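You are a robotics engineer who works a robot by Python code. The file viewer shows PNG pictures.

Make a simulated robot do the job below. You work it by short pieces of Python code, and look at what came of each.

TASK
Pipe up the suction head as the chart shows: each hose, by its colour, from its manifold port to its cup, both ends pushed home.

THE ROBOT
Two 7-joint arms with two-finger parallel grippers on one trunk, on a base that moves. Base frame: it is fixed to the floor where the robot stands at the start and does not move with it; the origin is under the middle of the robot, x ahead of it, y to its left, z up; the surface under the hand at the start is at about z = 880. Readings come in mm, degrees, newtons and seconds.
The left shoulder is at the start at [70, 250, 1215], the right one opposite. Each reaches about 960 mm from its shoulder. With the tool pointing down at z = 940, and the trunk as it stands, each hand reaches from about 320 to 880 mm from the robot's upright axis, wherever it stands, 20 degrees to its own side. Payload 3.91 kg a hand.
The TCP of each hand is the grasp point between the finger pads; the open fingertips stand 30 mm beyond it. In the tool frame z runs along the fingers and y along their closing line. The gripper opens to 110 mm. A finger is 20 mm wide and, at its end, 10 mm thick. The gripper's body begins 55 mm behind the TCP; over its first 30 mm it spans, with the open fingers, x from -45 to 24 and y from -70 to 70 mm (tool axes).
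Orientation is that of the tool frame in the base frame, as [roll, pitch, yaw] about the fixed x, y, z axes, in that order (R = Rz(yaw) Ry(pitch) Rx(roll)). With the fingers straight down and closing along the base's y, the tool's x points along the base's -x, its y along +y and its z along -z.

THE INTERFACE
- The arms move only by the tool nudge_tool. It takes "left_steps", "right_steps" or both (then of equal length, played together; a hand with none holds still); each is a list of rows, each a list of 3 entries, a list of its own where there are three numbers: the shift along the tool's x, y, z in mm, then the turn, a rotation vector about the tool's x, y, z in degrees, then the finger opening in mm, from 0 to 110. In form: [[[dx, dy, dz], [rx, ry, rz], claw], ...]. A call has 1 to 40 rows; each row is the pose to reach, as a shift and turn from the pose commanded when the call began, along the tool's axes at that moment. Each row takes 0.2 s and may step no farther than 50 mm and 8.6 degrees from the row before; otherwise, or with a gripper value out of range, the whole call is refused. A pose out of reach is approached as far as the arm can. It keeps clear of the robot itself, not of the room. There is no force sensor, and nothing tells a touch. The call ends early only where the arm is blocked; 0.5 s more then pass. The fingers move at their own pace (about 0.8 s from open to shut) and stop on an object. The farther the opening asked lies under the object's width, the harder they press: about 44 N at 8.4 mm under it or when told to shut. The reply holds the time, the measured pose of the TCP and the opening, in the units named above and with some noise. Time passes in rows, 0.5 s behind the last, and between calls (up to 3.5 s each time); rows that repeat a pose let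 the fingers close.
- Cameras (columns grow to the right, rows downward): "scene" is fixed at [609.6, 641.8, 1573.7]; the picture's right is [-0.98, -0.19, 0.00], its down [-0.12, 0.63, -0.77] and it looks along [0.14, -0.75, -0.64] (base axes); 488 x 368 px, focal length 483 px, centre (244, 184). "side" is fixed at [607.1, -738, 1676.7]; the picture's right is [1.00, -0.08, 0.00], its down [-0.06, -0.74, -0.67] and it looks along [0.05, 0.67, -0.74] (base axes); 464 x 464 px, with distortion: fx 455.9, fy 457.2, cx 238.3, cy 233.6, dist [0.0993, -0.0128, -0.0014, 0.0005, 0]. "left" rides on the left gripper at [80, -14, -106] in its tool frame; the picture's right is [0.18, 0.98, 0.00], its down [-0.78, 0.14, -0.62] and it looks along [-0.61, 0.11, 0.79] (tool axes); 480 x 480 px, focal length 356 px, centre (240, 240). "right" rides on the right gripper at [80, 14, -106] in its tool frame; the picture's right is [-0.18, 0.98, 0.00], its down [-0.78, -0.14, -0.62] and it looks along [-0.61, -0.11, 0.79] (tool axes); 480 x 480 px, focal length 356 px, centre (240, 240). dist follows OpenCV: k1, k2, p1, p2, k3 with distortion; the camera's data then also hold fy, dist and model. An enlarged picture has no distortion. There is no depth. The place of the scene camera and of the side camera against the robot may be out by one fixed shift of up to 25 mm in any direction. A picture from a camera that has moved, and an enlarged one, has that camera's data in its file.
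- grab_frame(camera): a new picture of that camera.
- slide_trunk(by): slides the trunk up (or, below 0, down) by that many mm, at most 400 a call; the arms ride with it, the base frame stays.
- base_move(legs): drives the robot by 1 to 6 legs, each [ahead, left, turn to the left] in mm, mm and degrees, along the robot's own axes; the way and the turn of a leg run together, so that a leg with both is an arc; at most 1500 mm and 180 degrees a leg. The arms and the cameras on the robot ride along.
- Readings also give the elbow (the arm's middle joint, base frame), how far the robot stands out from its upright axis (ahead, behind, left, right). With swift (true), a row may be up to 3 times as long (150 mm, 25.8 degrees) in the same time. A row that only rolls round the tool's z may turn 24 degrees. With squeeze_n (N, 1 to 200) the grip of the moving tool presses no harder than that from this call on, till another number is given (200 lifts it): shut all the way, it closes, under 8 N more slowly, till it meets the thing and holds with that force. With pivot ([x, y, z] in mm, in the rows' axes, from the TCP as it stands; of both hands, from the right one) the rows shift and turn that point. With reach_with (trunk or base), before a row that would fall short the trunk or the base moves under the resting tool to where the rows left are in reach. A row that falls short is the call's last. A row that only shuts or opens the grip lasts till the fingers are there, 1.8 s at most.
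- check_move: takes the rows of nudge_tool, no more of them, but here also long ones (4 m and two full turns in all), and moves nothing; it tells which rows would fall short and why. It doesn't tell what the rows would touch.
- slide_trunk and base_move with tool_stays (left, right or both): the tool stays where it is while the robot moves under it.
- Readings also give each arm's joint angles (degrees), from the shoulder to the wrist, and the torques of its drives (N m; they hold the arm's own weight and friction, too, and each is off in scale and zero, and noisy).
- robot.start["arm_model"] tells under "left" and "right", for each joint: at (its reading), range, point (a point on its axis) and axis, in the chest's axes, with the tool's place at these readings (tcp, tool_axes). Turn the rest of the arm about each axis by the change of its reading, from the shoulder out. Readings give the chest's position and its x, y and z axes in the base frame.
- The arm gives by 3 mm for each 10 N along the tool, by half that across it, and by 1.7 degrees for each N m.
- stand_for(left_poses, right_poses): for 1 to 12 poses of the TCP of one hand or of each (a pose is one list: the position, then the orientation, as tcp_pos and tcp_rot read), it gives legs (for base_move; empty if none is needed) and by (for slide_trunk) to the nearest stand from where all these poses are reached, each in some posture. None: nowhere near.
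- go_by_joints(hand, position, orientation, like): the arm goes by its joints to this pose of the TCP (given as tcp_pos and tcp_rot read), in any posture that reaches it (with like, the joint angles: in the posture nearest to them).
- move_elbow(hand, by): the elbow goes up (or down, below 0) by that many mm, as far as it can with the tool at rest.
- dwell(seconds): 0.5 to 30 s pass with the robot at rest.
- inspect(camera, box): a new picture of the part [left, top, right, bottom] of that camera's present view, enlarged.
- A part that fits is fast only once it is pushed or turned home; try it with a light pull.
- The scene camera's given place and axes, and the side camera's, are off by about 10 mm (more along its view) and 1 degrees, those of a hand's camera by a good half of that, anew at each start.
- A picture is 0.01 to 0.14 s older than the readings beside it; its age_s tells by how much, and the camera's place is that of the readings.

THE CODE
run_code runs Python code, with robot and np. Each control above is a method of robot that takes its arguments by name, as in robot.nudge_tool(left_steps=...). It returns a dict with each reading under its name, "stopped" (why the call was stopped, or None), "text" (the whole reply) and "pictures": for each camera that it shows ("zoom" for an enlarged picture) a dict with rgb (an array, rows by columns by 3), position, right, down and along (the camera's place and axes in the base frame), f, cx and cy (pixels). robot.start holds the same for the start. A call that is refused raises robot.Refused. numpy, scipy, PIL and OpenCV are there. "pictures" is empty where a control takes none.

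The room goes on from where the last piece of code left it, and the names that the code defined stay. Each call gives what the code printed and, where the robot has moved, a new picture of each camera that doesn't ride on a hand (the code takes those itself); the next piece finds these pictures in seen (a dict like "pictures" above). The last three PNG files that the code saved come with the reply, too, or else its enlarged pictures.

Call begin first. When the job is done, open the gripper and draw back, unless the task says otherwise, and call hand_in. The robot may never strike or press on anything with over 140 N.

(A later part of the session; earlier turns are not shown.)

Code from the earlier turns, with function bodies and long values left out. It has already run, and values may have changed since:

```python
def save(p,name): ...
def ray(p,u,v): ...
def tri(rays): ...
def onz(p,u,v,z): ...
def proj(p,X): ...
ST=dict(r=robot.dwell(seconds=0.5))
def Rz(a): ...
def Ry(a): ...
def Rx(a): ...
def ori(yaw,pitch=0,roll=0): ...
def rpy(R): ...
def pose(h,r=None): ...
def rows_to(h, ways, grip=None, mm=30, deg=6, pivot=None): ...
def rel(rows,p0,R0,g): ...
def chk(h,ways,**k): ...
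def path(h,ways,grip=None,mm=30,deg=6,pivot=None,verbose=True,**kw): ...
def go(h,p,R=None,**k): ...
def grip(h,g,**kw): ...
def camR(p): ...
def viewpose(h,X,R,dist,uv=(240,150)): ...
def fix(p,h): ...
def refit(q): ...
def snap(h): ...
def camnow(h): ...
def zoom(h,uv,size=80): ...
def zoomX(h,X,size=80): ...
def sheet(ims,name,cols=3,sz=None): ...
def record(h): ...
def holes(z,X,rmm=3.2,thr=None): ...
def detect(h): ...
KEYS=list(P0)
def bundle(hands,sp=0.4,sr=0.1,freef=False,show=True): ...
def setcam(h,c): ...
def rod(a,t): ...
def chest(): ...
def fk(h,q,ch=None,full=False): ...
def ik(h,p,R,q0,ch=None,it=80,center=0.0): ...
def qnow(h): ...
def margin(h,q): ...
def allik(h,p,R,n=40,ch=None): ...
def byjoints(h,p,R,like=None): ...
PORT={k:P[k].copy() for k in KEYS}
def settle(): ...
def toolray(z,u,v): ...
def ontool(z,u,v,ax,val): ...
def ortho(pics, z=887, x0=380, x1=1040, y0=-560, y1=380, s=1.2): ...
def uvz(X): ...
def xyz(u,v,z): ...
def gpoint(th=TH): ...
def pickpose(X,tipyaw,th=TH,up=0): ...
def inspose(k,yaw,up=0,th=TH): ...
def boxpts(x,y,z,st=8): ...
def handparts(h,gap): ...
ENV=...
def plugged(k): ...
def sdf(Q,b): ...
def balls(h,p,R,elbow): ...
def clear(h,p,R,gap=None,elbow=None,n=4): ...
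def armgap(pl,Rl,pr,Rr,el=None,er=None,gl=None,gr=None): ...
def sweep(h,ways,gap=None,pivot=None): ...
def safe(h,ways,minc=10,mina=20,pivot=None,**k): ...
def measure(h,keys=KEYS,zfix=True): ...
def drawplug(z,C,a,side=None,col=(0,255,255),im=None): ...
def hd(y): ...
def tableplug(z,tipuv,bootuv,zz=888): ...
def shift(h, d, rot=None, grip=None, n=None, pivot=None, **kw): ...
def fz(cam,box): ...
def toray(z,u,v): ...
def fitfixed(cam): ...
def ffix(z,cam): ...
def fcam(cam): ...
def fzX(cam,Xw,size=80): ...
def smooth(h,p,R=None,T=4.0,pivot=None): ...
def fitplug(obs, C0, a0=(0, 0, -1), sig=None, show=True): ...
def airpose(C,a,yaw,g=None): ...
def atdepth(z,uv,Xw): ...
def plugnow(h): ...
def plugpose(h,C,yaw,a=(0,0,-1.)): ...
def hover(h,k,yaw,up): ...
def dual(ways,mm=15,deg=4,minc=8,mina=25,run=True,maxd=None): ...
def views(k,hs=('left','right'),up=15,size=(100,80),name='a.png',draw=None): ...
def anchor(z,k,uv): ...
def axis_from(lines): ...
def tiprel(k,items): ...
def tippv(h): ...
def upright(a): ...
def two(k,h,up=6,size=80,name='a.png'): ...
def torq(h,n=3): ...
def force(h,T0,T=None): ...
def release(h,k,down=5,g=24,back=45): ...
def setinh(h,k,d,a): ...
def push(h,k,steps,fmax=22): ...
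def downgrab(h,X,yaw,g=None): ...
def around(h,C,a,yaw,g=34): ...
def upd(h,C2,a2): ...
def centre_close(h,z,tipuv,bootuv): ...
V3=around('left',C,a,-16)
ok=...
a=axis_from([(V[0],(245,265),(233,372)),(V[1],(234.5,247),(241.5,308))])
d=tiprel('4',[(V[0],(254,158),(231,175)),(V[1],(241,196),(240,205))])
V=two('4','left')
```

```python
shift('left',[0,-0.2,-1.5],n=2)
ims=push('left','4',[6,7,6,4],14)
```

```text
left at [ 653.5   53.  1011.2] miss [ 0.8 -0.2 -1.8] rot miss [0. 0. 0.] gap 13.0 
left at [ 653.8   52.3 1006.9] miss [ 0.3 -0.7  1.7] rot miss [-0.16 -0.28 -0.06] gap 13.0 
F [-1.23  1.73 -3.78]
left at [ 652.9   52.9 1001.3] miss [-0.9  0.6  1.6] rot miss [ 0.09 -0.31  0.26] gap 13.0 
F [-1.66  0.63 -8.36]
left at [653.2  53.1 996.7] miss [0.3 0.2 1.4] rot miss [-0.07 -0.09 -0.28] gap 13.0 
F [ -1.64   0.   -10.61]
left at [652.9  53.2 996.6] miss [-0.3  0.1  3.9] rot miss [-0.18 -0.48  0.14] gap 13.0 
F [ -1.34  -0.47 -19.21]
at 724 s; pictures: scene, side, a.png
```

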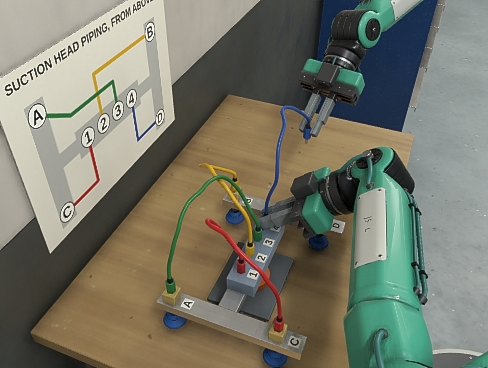

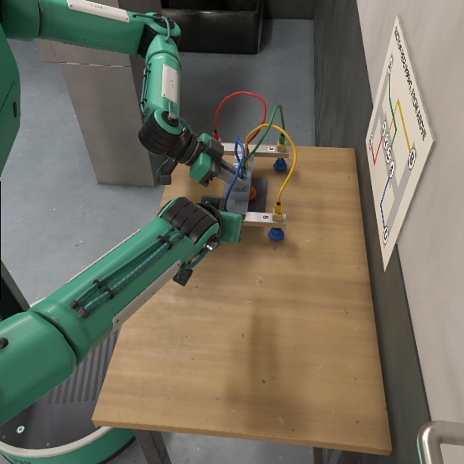

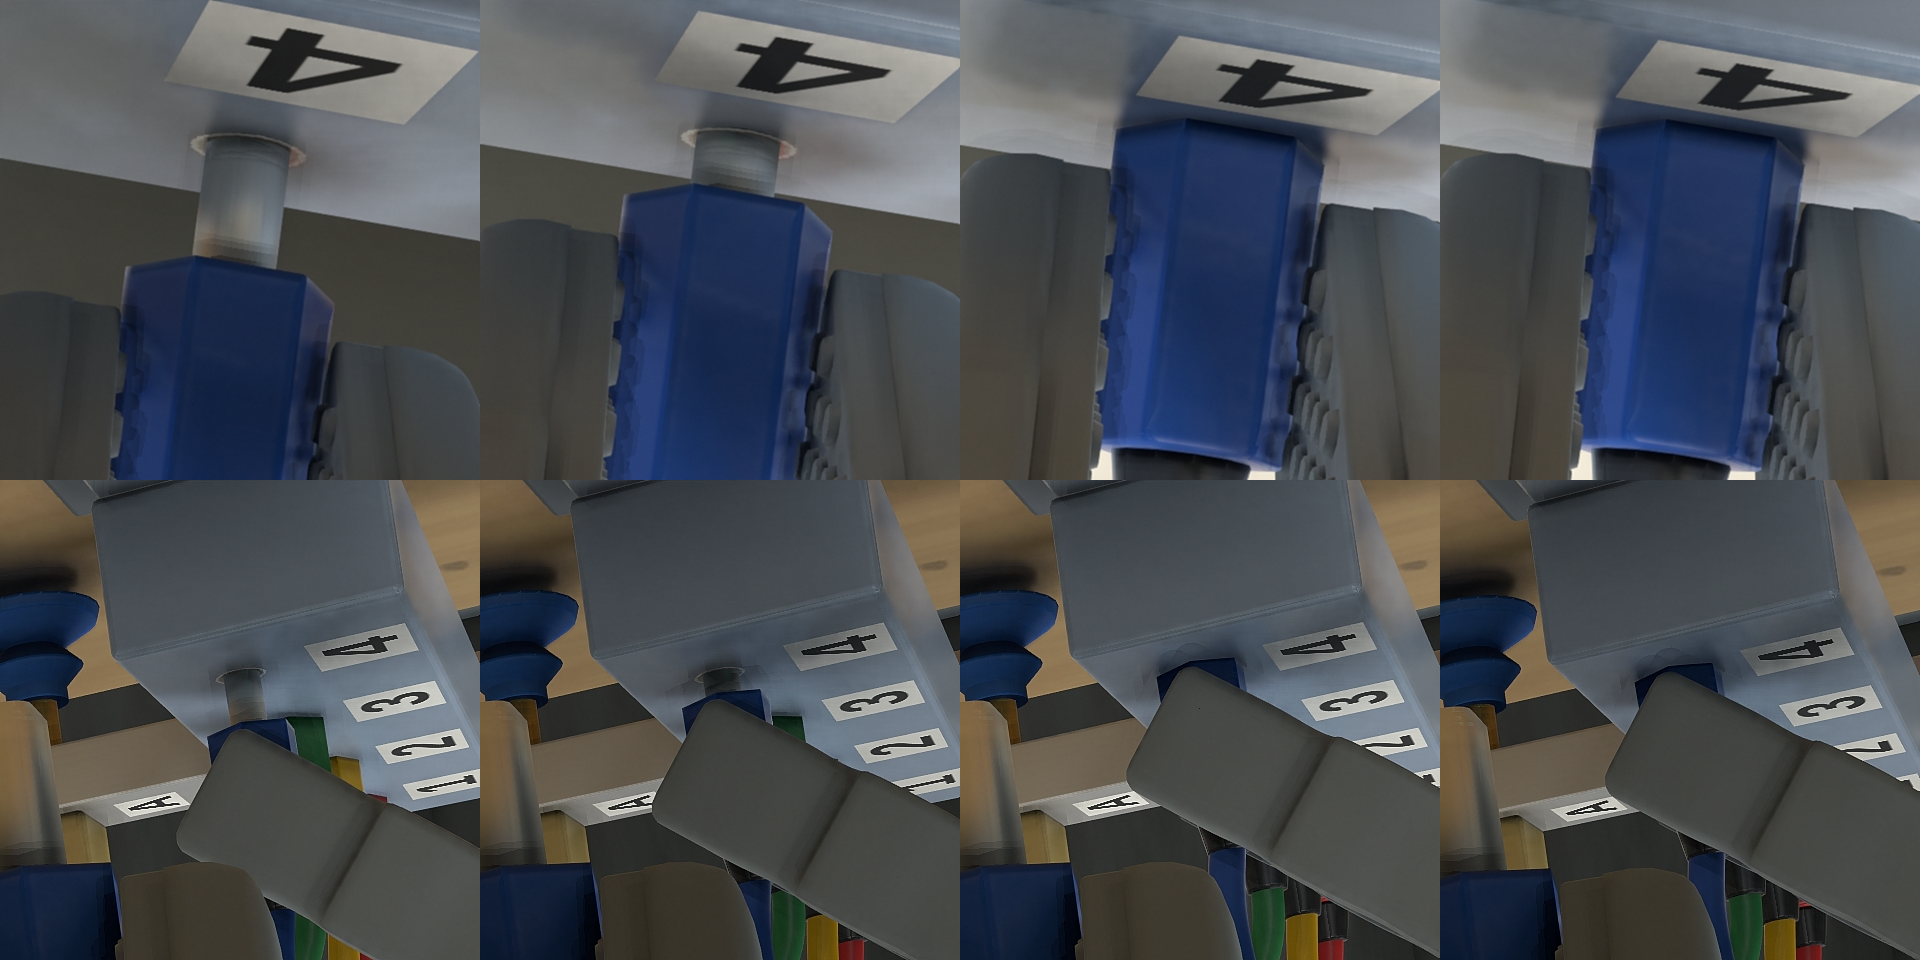

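```python
ims=push('left','4',[-9.5,-2.5],20)
```

```text
left at [653.6  53.1 996.9] miss [ 0.7 -0.1 -9.1] rot miss [ 0.32  1.17 -0.07] gap 13.0 
F [-1.51  2.26  1.02]
left at [654.3  53.5 997.2] miss [ 0.7  0.4 -2.2] rot miss [ 0.11  0.39 -0.02] gap 13.0 
F [-1.3  -0.96 10.3 ]
at 730 s; pictures: scene, side, a.png
```

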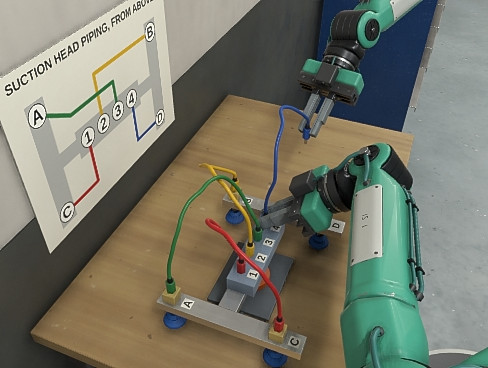

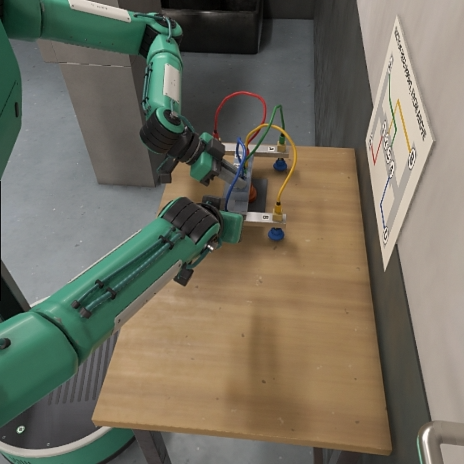

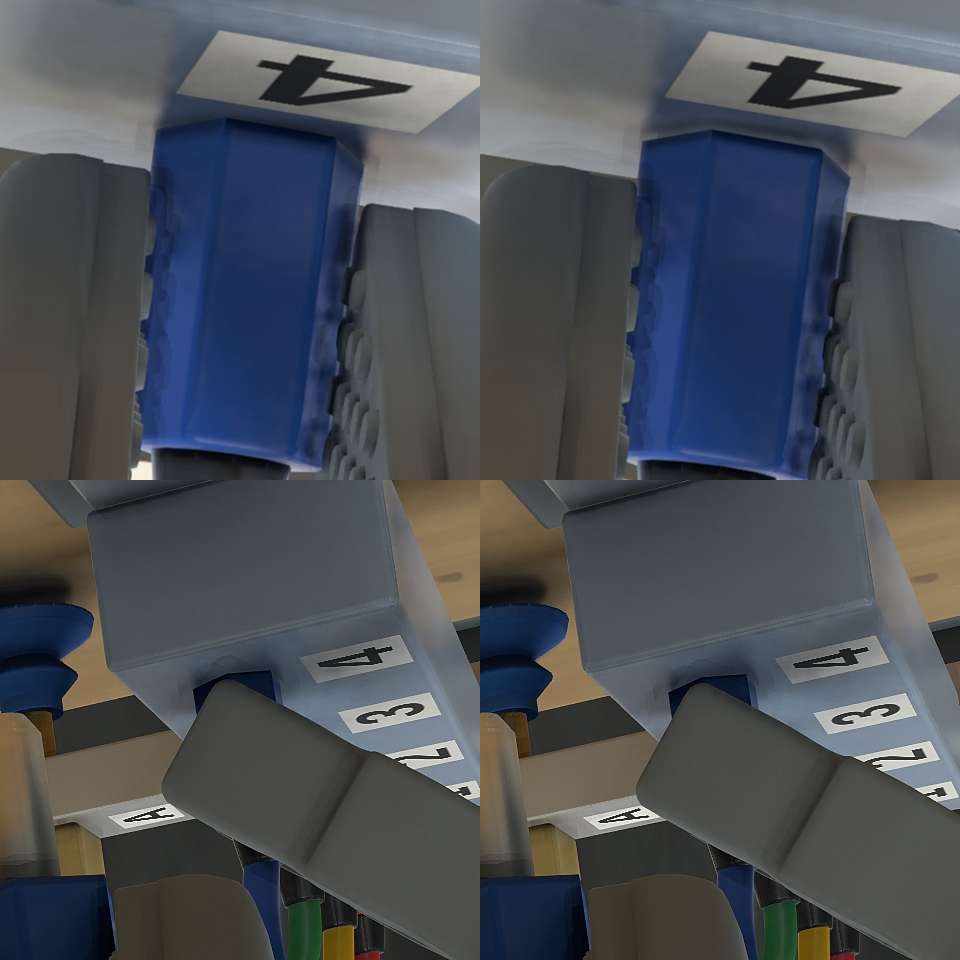

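```python
shift('left',[0,0,-10],n=4); release('left','4',down=-6,g=21,back=55)
R=ori(-45,28); p=viewpose('left',PORT['D'],R,300,(240,120)); print(p,uvz(p))
t,R0_=pose('left')
ok=safe('left',[(t+[-35,10,25],ori(-15,42)),(p,R)],mina=15); grip('left',60)
if ok:
    ok=safe('right',[plugpose('right',PORT['D']+[8,-35,70],68),hover('right','D',68,14)],mm=10,minc=8); ST['r']=robot.dwell(seconds=1)
    V=views('D',hs=('right','left'),up=14,size=(110,80))
```

```text
left at [653.4  53.3 997.6] miss [-0.9 -0.2  9.9] rot miss [-0.25 -1.08 -0.06] gap 13.0 
left at [653.9  53.2 997.8] miss [ 0.5 -0.1 -5.8] rot miss [0.09 0.79 0.  ] gap 13.0 
left gap 21.5 None
left at [ 610.9   56.5 1029.9] miss [-0.55 -0.32 -1.96] rot miss [0. 0. 0.] gap 21.5 
[ 498.51   62.93 1109.99] [-172.63  -74.66 1109.99]
clear (29.7, 'body', 'rhose', 1) arms 123.7
left at [ 497.8   64.6 1109.8] err 1.8 mm 0.4 deg gap 21.5 q [79.5, 32.7, -80.5, 136.6, 62.8, -83.9, 57.0] elbow [492.1, 487.1, 1222.5]
left gap 60.2 None
clear (30.3, 'tip', 'blkD', 7) arms 45.3
right at [ 566.6  -24.6 1018.4] err 1.3 mm 0.3 deg gap 12.9 q [78.4, 50.7, -101.7, 125.8, 56.0, -29.0, 20.0] elbow [414.1, -506.5, 1225.7]
at 743 s; pictures: scene, side, a.png
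```

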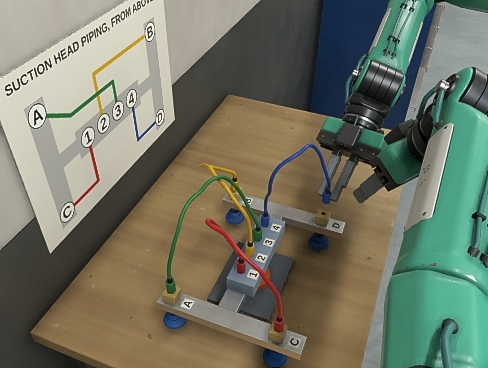

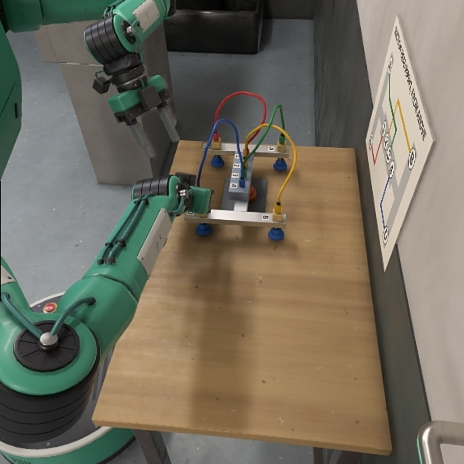

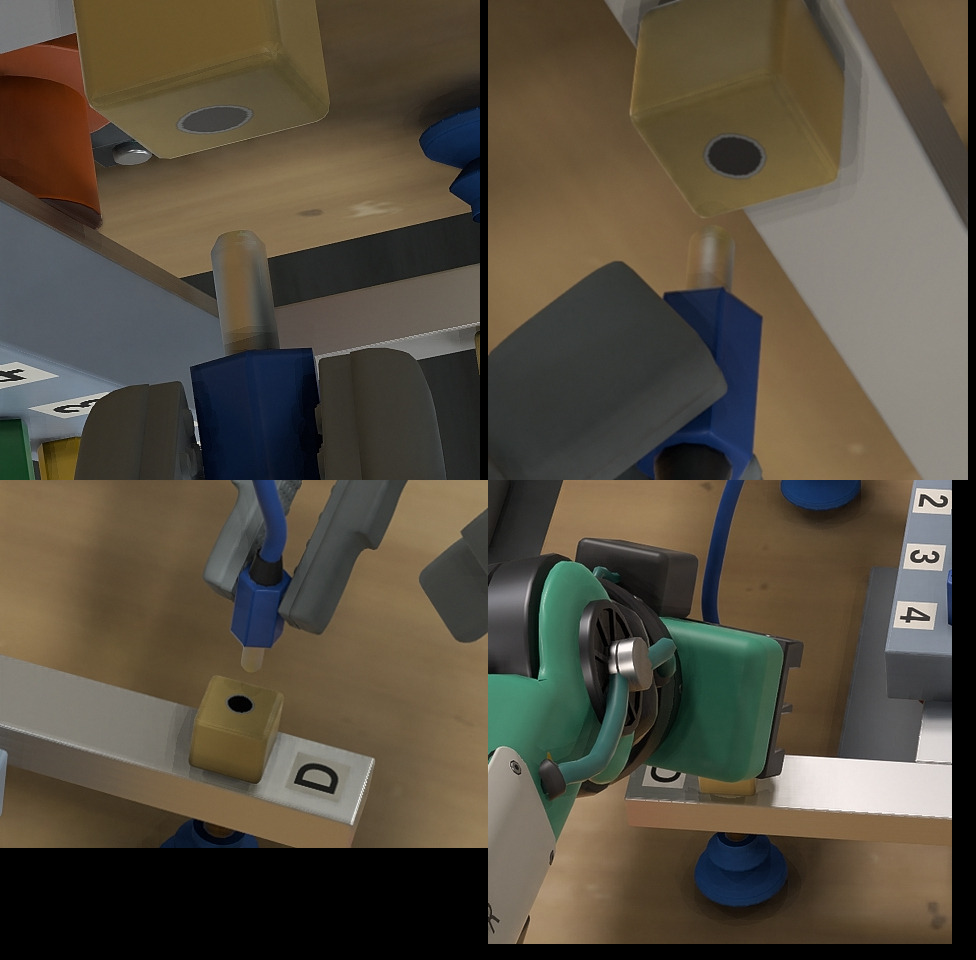

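```python
d=tiprel('D',[(V[0],(214,119),(238,234)),(V[1],(247,157),(225,237)),(V[2],(239,224),(251,186))])
a=axis_from([(V[0],(239,250),(251.5,350)),(V[1],(225,237),(206,440)),(V[2],(251,186),(268,80))])
shift('right',np.array([0,0,2.5])-d,rot=upright(a)*0.8,pivot=tippv('right'),n=5); T0=torq('right')
V=two('D','right')
```

```text
tip-hole [-1.63 -1.54 13.88] res [0.29 0.33 0.3 ] slides [array([-0.88,  0.36, -0.24]), array([0.22, 0.15, 0.08]), array([-0.08, -0.47,  0.5 ])]
axis [-0.006, 0.009, -1.0] tilt 0.6
right at [ 568.3  -22.1 1007.3] miss [0.19 1.05 0.07] rot miss [-0.02 -0.23  0.03] gap 12.9
at 746 s; pictures: scene, side, a.png
```

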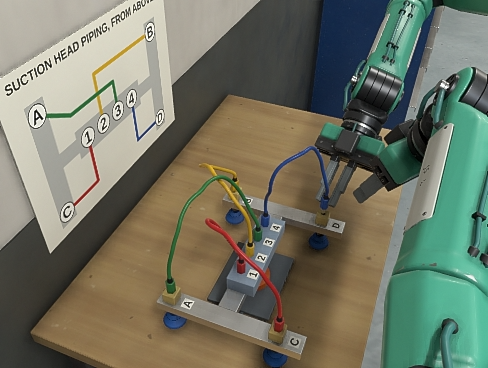

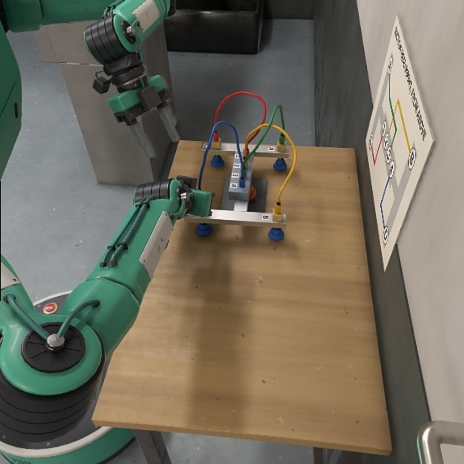

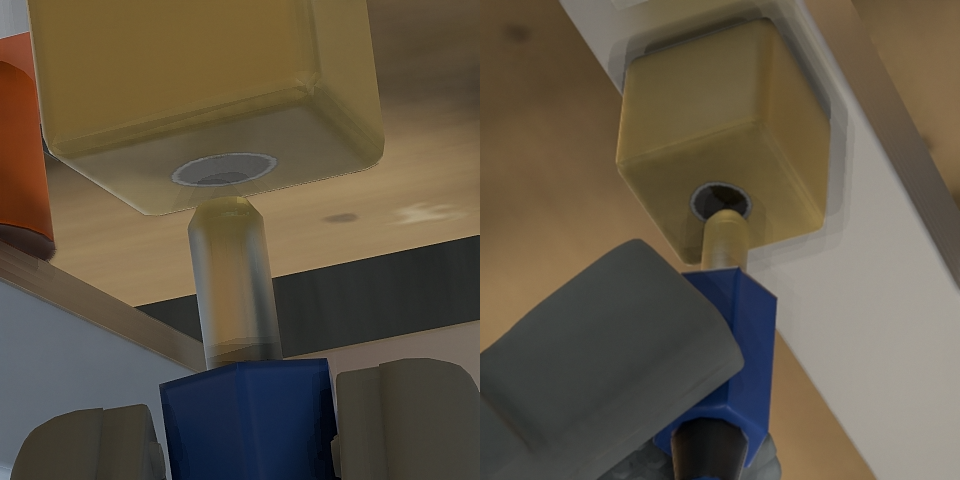

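```python
d=tiprel('D',[(V[0],(224,169),(223,203)),(V[1],(241,203),(248,222))])
shift('right',np.array([-d[0]*0.8,-d[1]*0.8,-d[2]+1.2]),n=3); T0=torq('right'); V=two('D','right')
```

```text
tip-hole [0.96 0.61 2.53] res [0.22 0.22] slides [array([-0.37,  0.06, -0.37]), array([0.36, 0.06, 0.26])]
right at [ 566.1  -23.  1007.1] miss [-1.33 -0.41  1.03] rot miss [0. 0. 0.] gap 12.9
at 748 s; pictures: scene, side, a.png
```

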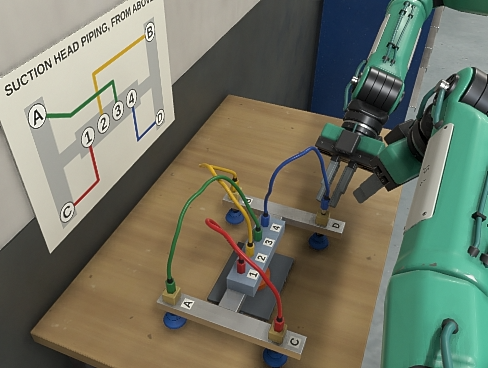

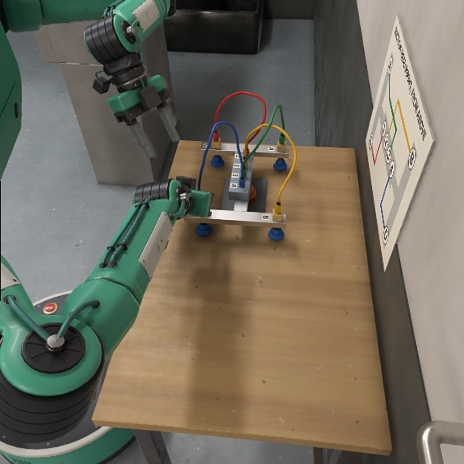

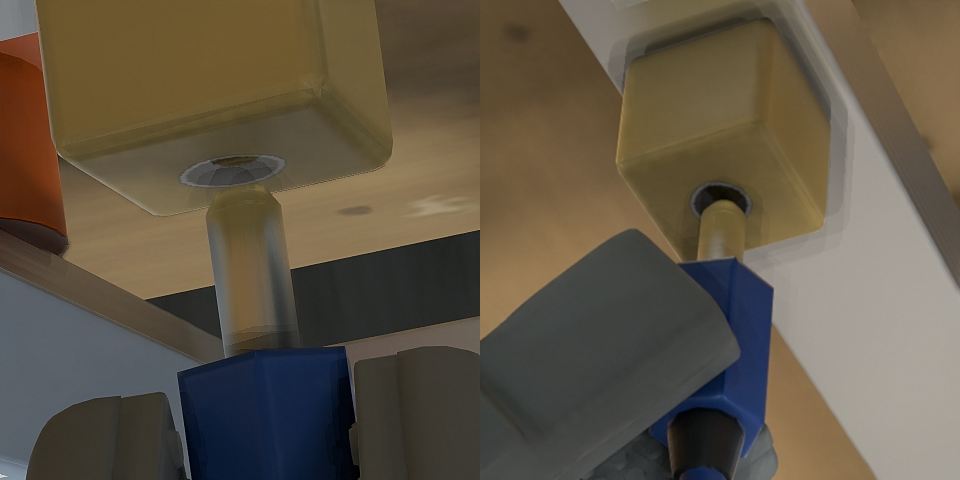

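```python
d=tiprel('D',[(V[0],(233,171),(241,191)),(V[1],(241,203),(243,212))])
shift('right',np.array([-d[0]*0.6,-d[1]*0.6,-1]),n=2)
ims=push('right','D',[6,7,6,3.5],14)
```

```text
tip-hole [-0.1   0.5   1.67] res [0.15 0.15] slides [array([ 0.03, -0.19, -0.52]), array([0.36, 0.06, 0.26])]
right at [ 567.3  -23.6 1003.5] miss [ 1.04 -0.2  -2.6 ] rot miss [0. 0. 0.] gap 12.9 
right at [ 567.3  -23.4 1000.6] miss [0.  0.2 3.1] rot miss [ 0.26 -0.17 -0.08] gap 12.9 
F [ 0.93  0.71 -3.57]
right at [567.  -23.4 995.1] miss [-0.3  0.   1.5] rot miss [ 0.23 -0.23  0.15] gap 12.9 
F [ 0.32 -0.96 -9.61]
right at [566.1 -23.8 990.5] miss [-1.  -0.4  1.4] rot miss [-0.23 -0.05  0.05] gap 12.9 
F [-0.01  0.77 -9.77]
right at [566.  -24.  990.1] miss [-0.1 -0.2  3.1] rot miss [ 0.37 -0.14 -0.1 ] gap 12.9 
F [ -0.09   0.77 -16.69]
at 760 s; pictures: scene, side, a.png
```

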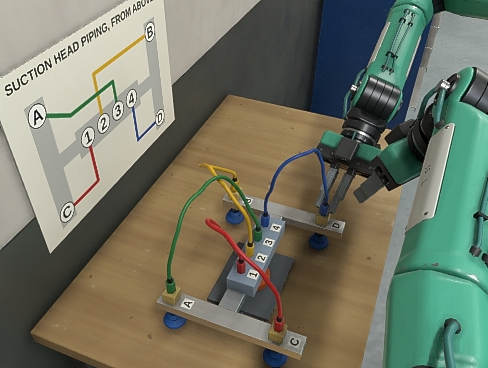

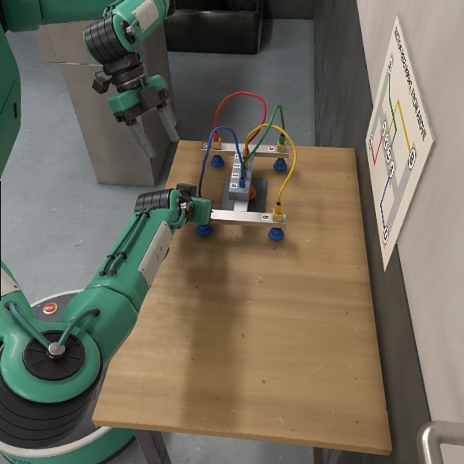

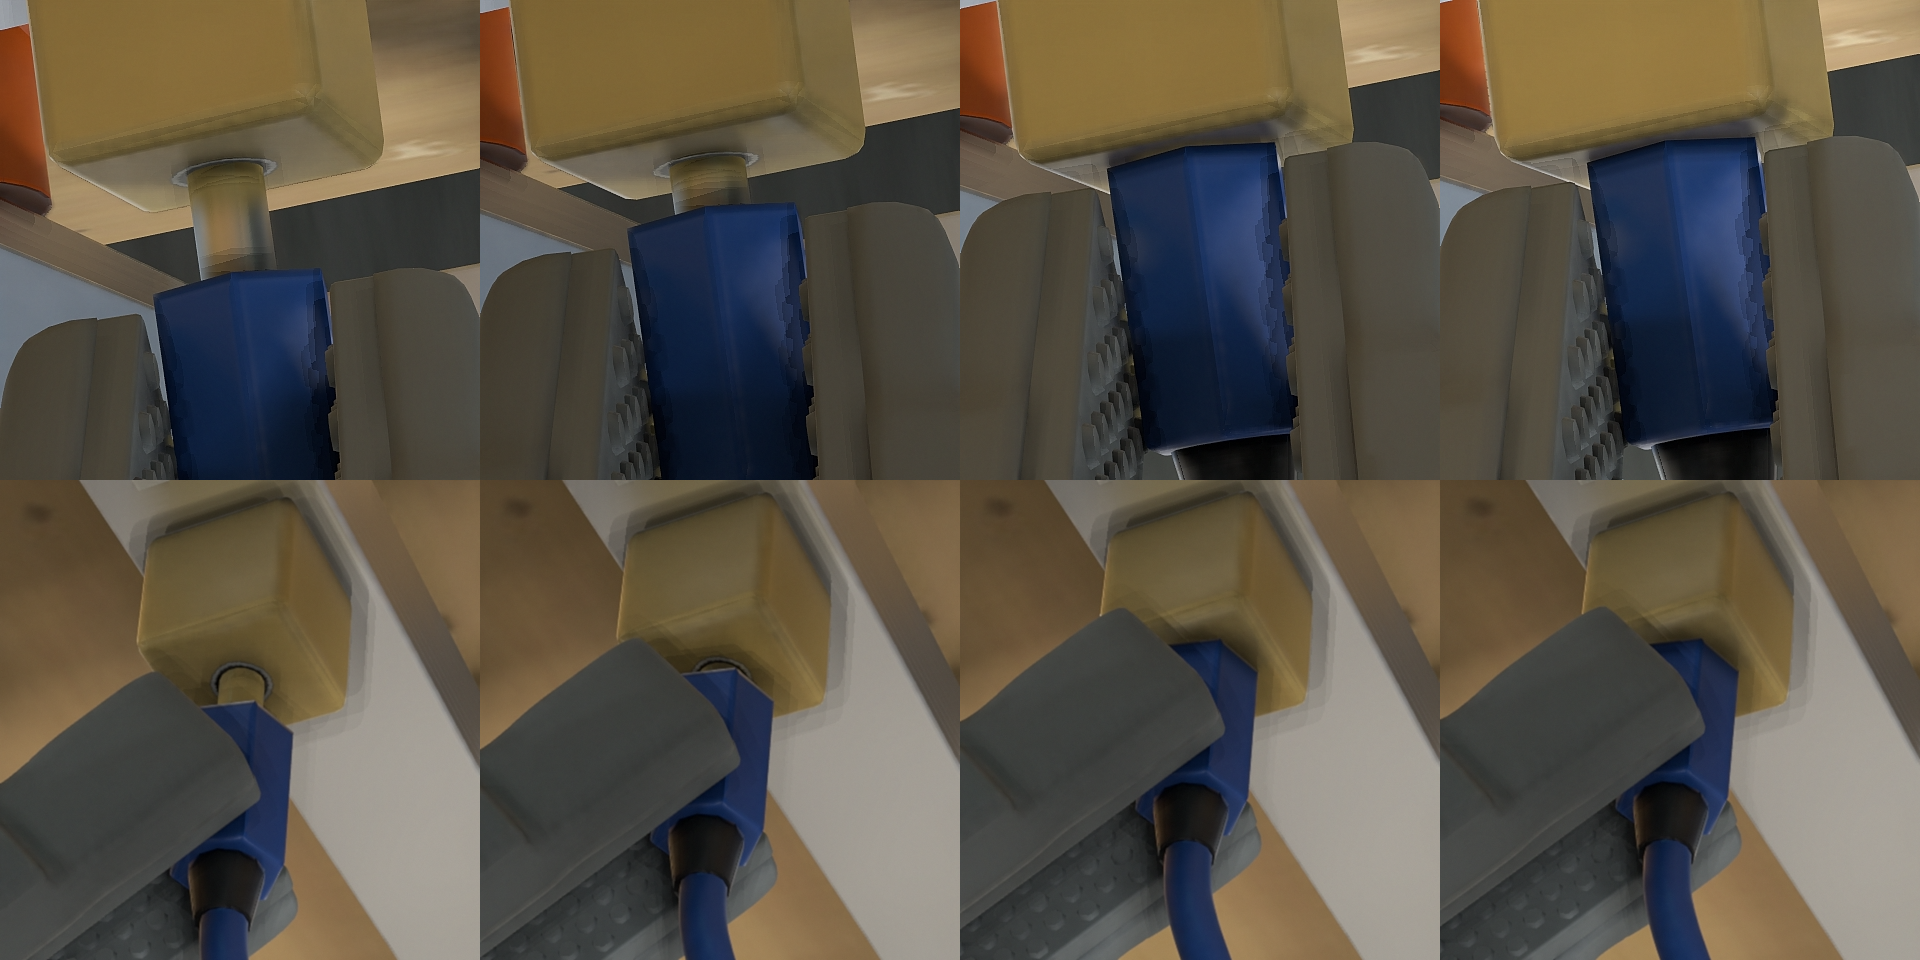

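```python
ims=push('right','D',[-9,-2.5],20)
```

```text
right at [566.4 -23.5 990.5] miss [ 0.4  0.5 -8.6] rot miss [-0.7   0.68  0.06] gap 12.9 
F [ 1.33 -0.57  3.82]
right at [566.7 -22.2 990.7] miss [ 0.2  1.3 -2.4] rot miss [-0.25  0.17  0.18] gap 12.9 
F [ 2.36 -0.38  9.18]
at 766 s; pictures: scene, side, a.png
```

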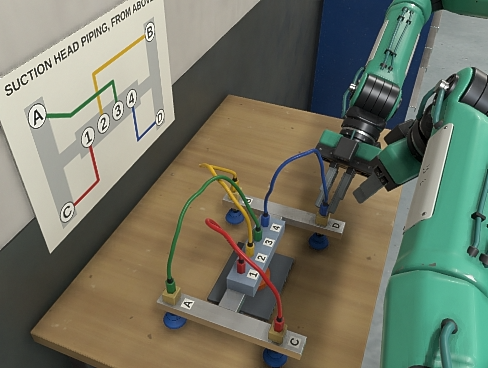

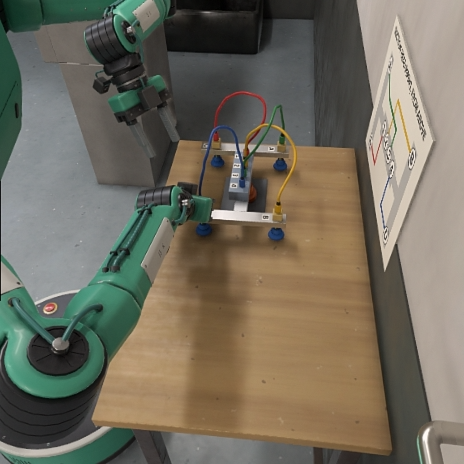

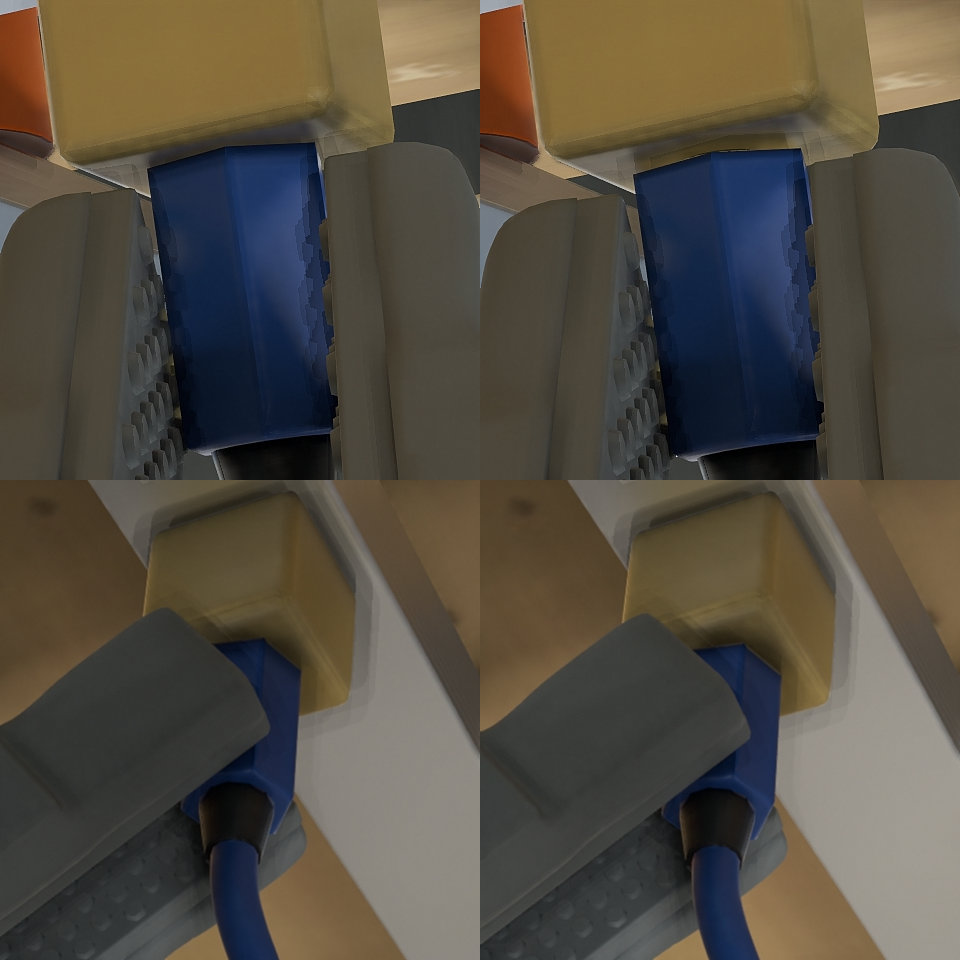

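```python
shift('right',[0,0,-10],n=4); release('right','D',down=-5.5,g=26,back=55)
ENV['bhose']=((-100,15),(-140,-45),(995,1150))
t,R=pose('left'); safe('left',[((500,180,1130),ori(-55,20)),((520,350,1130),ori(-55,25))],minc=0)
t,R=pose('right')
R2=ori(25,58); ok=safe('right',[(t+[-25,-25,15],R),((515,-40,1020),ori(35,55))],minc=5); grip('right',110); settle()
ims=[zoomX('right',PORT[k]+[0,0,8],80) for k in KEYS]
sheet(ims,'a.png',4); sheet([snap('right')],'b.png')
```

```text
right at [565.8 -24.9 990.3] miss [-0.9 -2.7  9.2] rot miss [ 1.09 -0.77  0.12] gap 12.9 
right at [566.  -24.6 990.5] miss [ 0.2  0.3 -5.3] rot miss [-0.4   0.36  0.03] gap 12.9 
right gap 25.6 None
right at [ 549.7  -64.3 1024.4] miss [-1.7  -0.99  0.18] rot miss [0. 0. 0.] gap 25.6 
clear (37.0, 'tip', 'bhose', 0) arms 104.2
left at [ 519.1  351.7 1129.3] err 2.0 mm 0.2 deg gap 60.2 q [74.7, 83.4, -72.0, 133.1, 93.1, -68.2, -5.8] elbow [214.6, 682.9, 1280.8]
clear (21.3, 'tip', 'bhose', 6) arms 317.3
right at [ 514.9  -42.3 1020.8] err 2.4 mm 0.4 deg gap 25.6 q [53.6, 49.5, -87.2, 141.5, 7.4, -64.0, 66.2] elbow [372.6, -503.3, 1124.1]
right gap 110.1 None
at 777 s; pictures: scene, side, a.png, b.png
```

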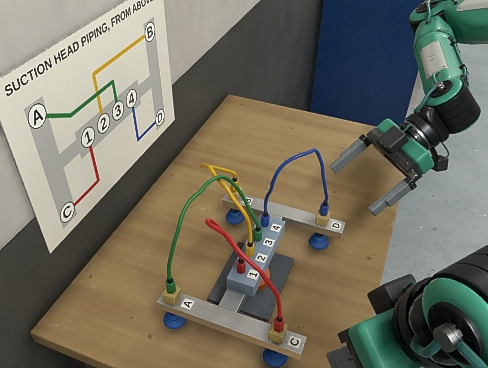

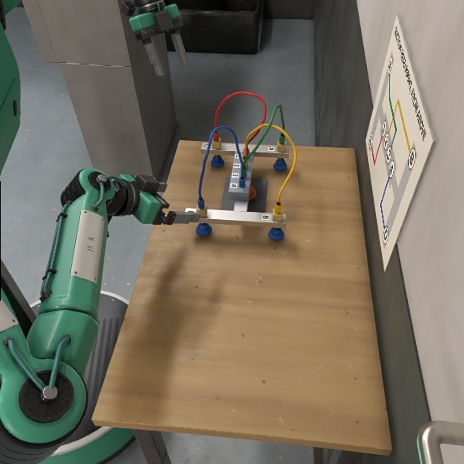

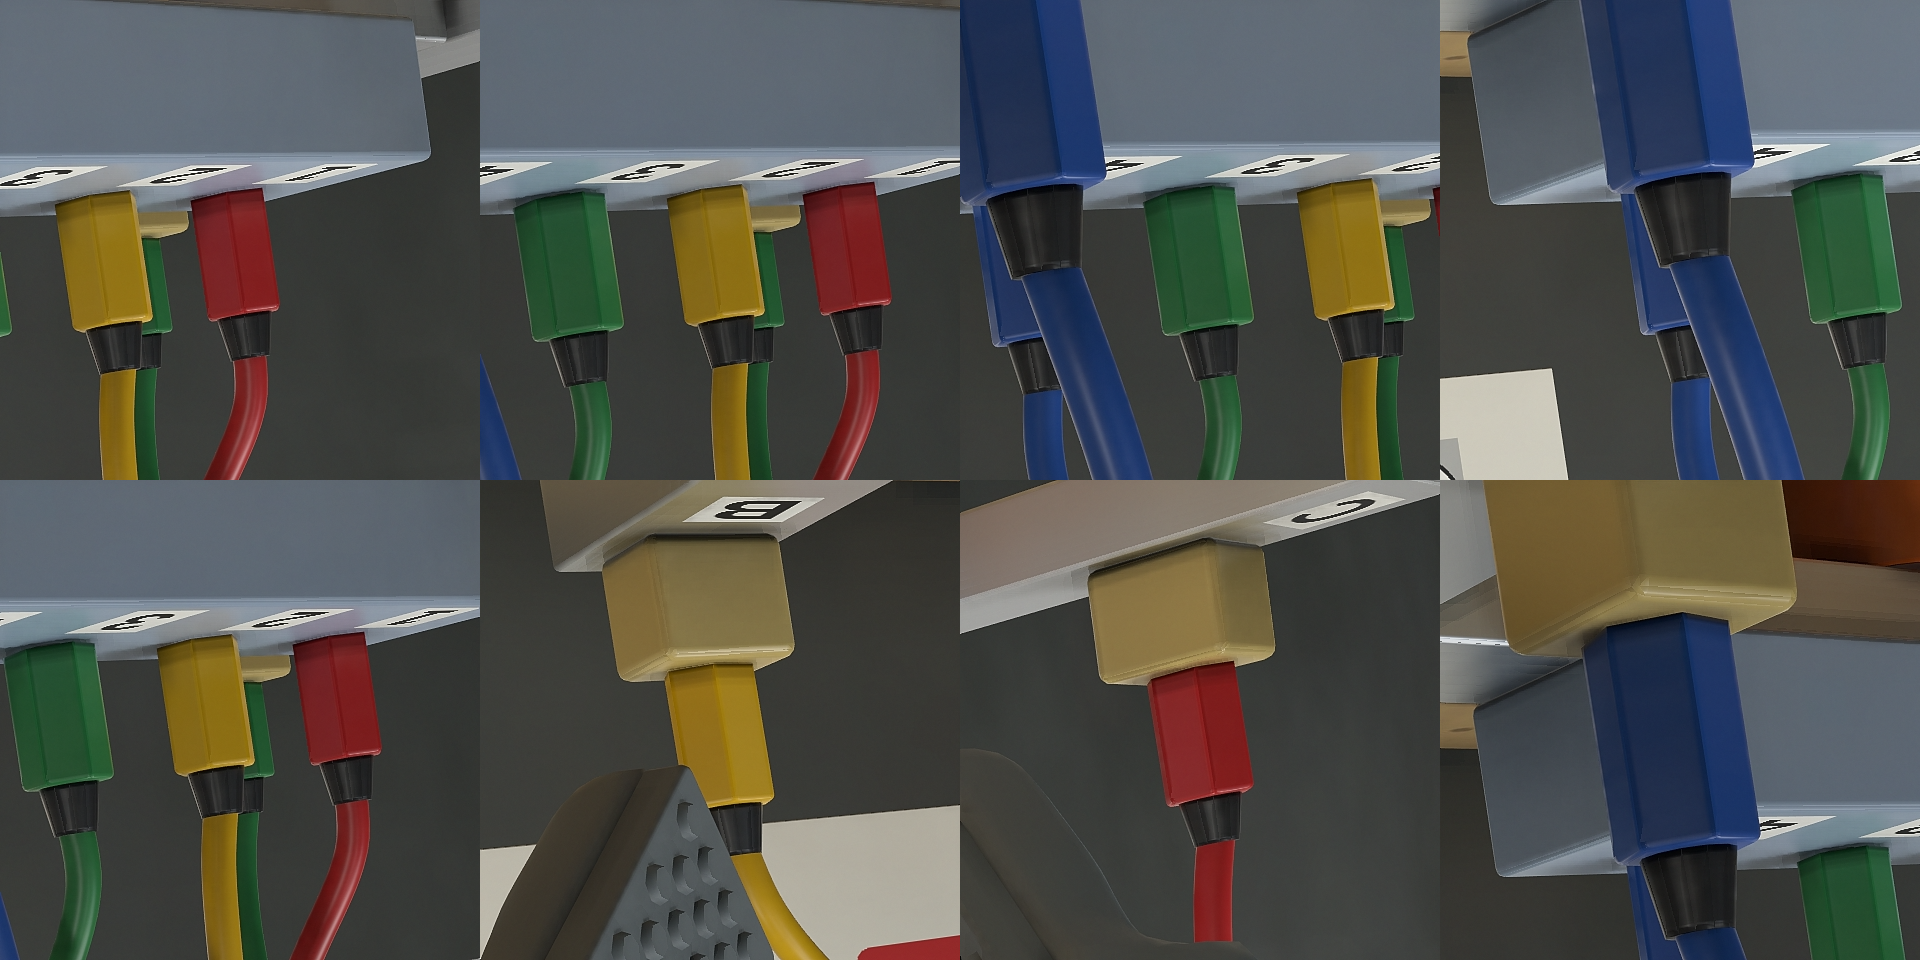

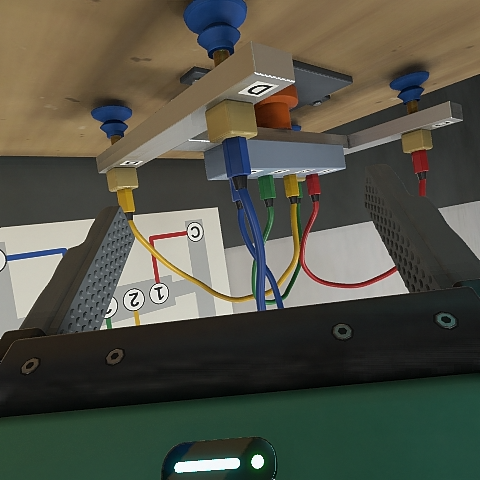

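```python
t,R=pose('right')
safe('right',[((530,-130,1060),ori(45,48))],minc=5); settle()
ims=[zoomX('right',PORT[k]+[0,0,8],80) for k in '4A']
safe('left',[((560,420,1080),ori(-45,48))],grip=110); settle()
ims+=[zoomX('left',PORT[k]+[0,0,8],80) for k in 'A1']
sheet(ims,'a.png',4)
safe('right',[((520,-300,1170),ori(30,20))]); safe('left',[((490,480,1130),ori(-30,25))])
ST['r']=robot.dwell(seconds=5)
sheet([fz('scene',[0,0,200,260]),fz('scene',[140,135,360,368]),fz('side',[170,80,320,250])],'b.png')
print(ST['r']['left_finger_gap'],ST['r']['right_finger_gap'])
```

```text
clear (48.3, 'tip', 'bhose', 1) arms 313.9
right at [ 530.  -128.4 1058.5] err 2.2 mm 0.3 deg gap 110.1 q [67.9, 68.6, -88.6, 141.0, 38.9, -44.1, 43.1] elbow [303.2, -575.2, 1228.2]
clear (122.3, 'tip', 'rhose', 2) arms 373.3
left at [ 561.7  418.1 1080.2] err 2.6 mm 0.1 deg gap 110.0 q [64.3, 94.1, -79.8, 125.0, 101.5, -30.4, -25.5] elbow [139.3, 692.5, 1299.2]
clear (81.7, 'tip', 'bhose', 0) arms 429.5
right at [ 518.8 -301.7 1170.1] err 2.1 mm 0.2 deg gap 110.1 q [87.7, 83.8, -76.5, 134.0, 90.7, -79.2, 20.7] elbow [211.3, -606.2, 1294.5]
clear (134.0, 'tip', 'rhose', 0) arms 599.8
left at [ 491.5  480.5 1129.1] err 1.8 mm 0.5 deg gap 110.0 q [71.2, 102.8, -71.4, 131.3, 93.9, -62.1, -1.2] elbow [87.4, 685.3, 1322.0]
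110.0 110.1
at 790 s; pictures: scene, side, a.png, b.png
```

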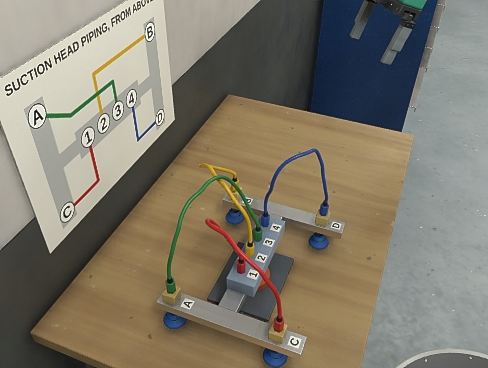

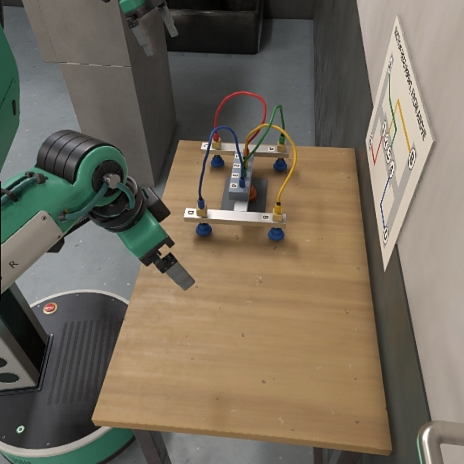

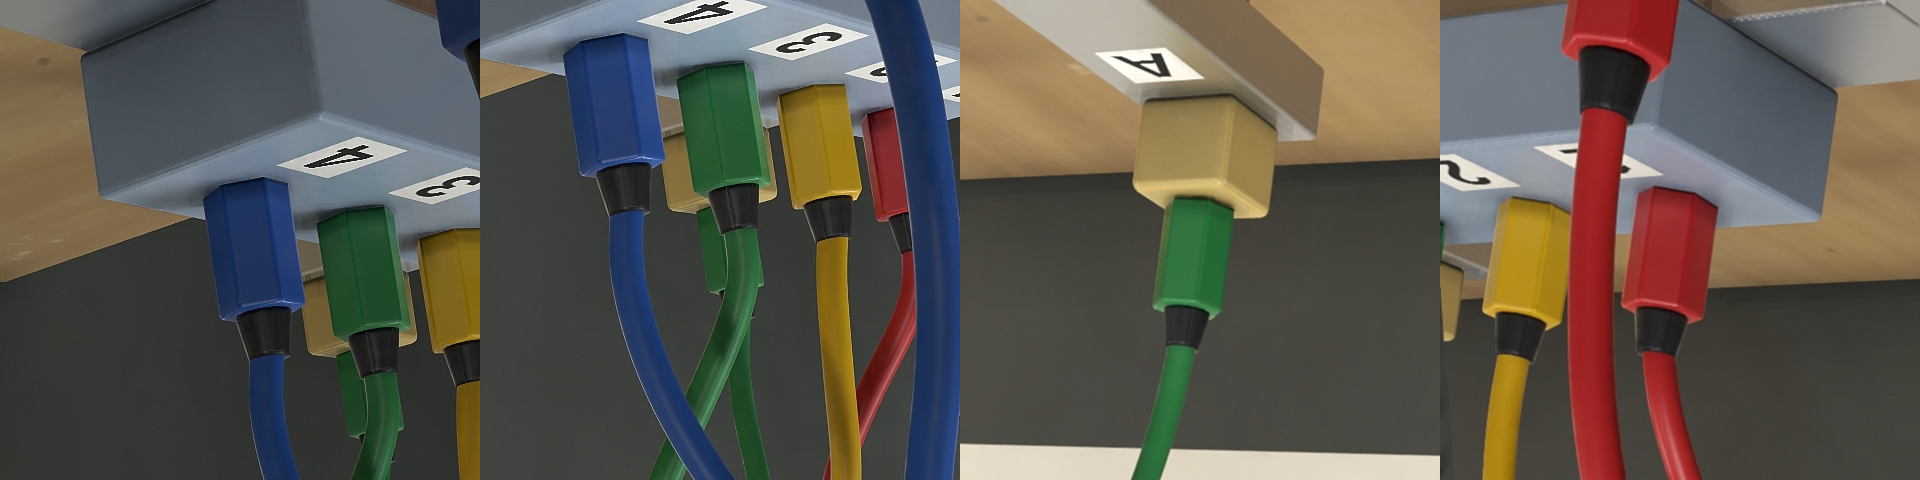

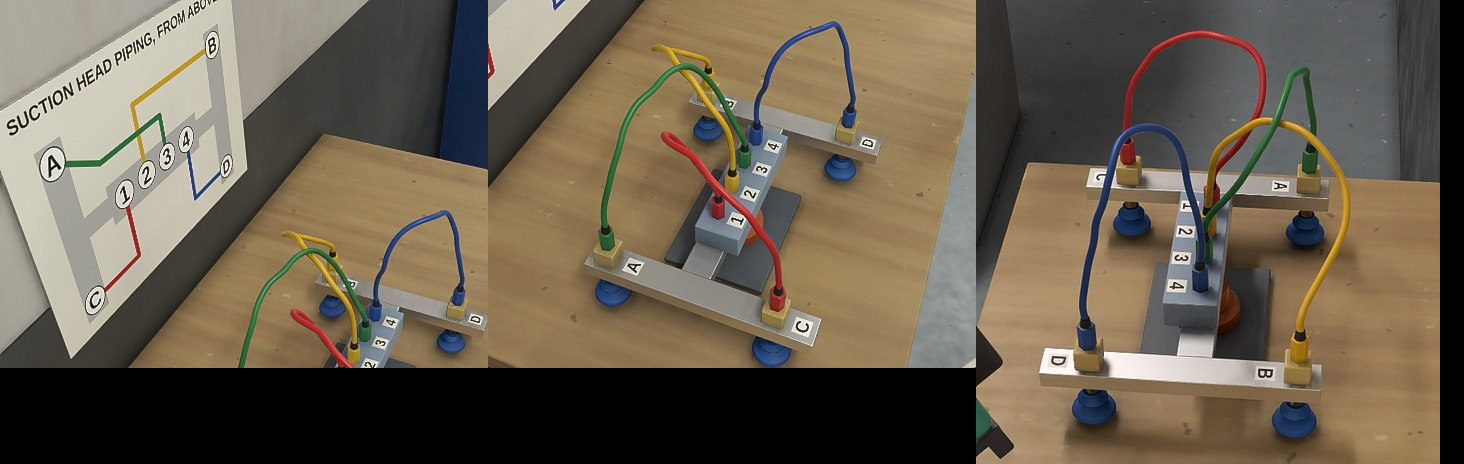

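Request:
hand_in()

```text
Handed in.
```

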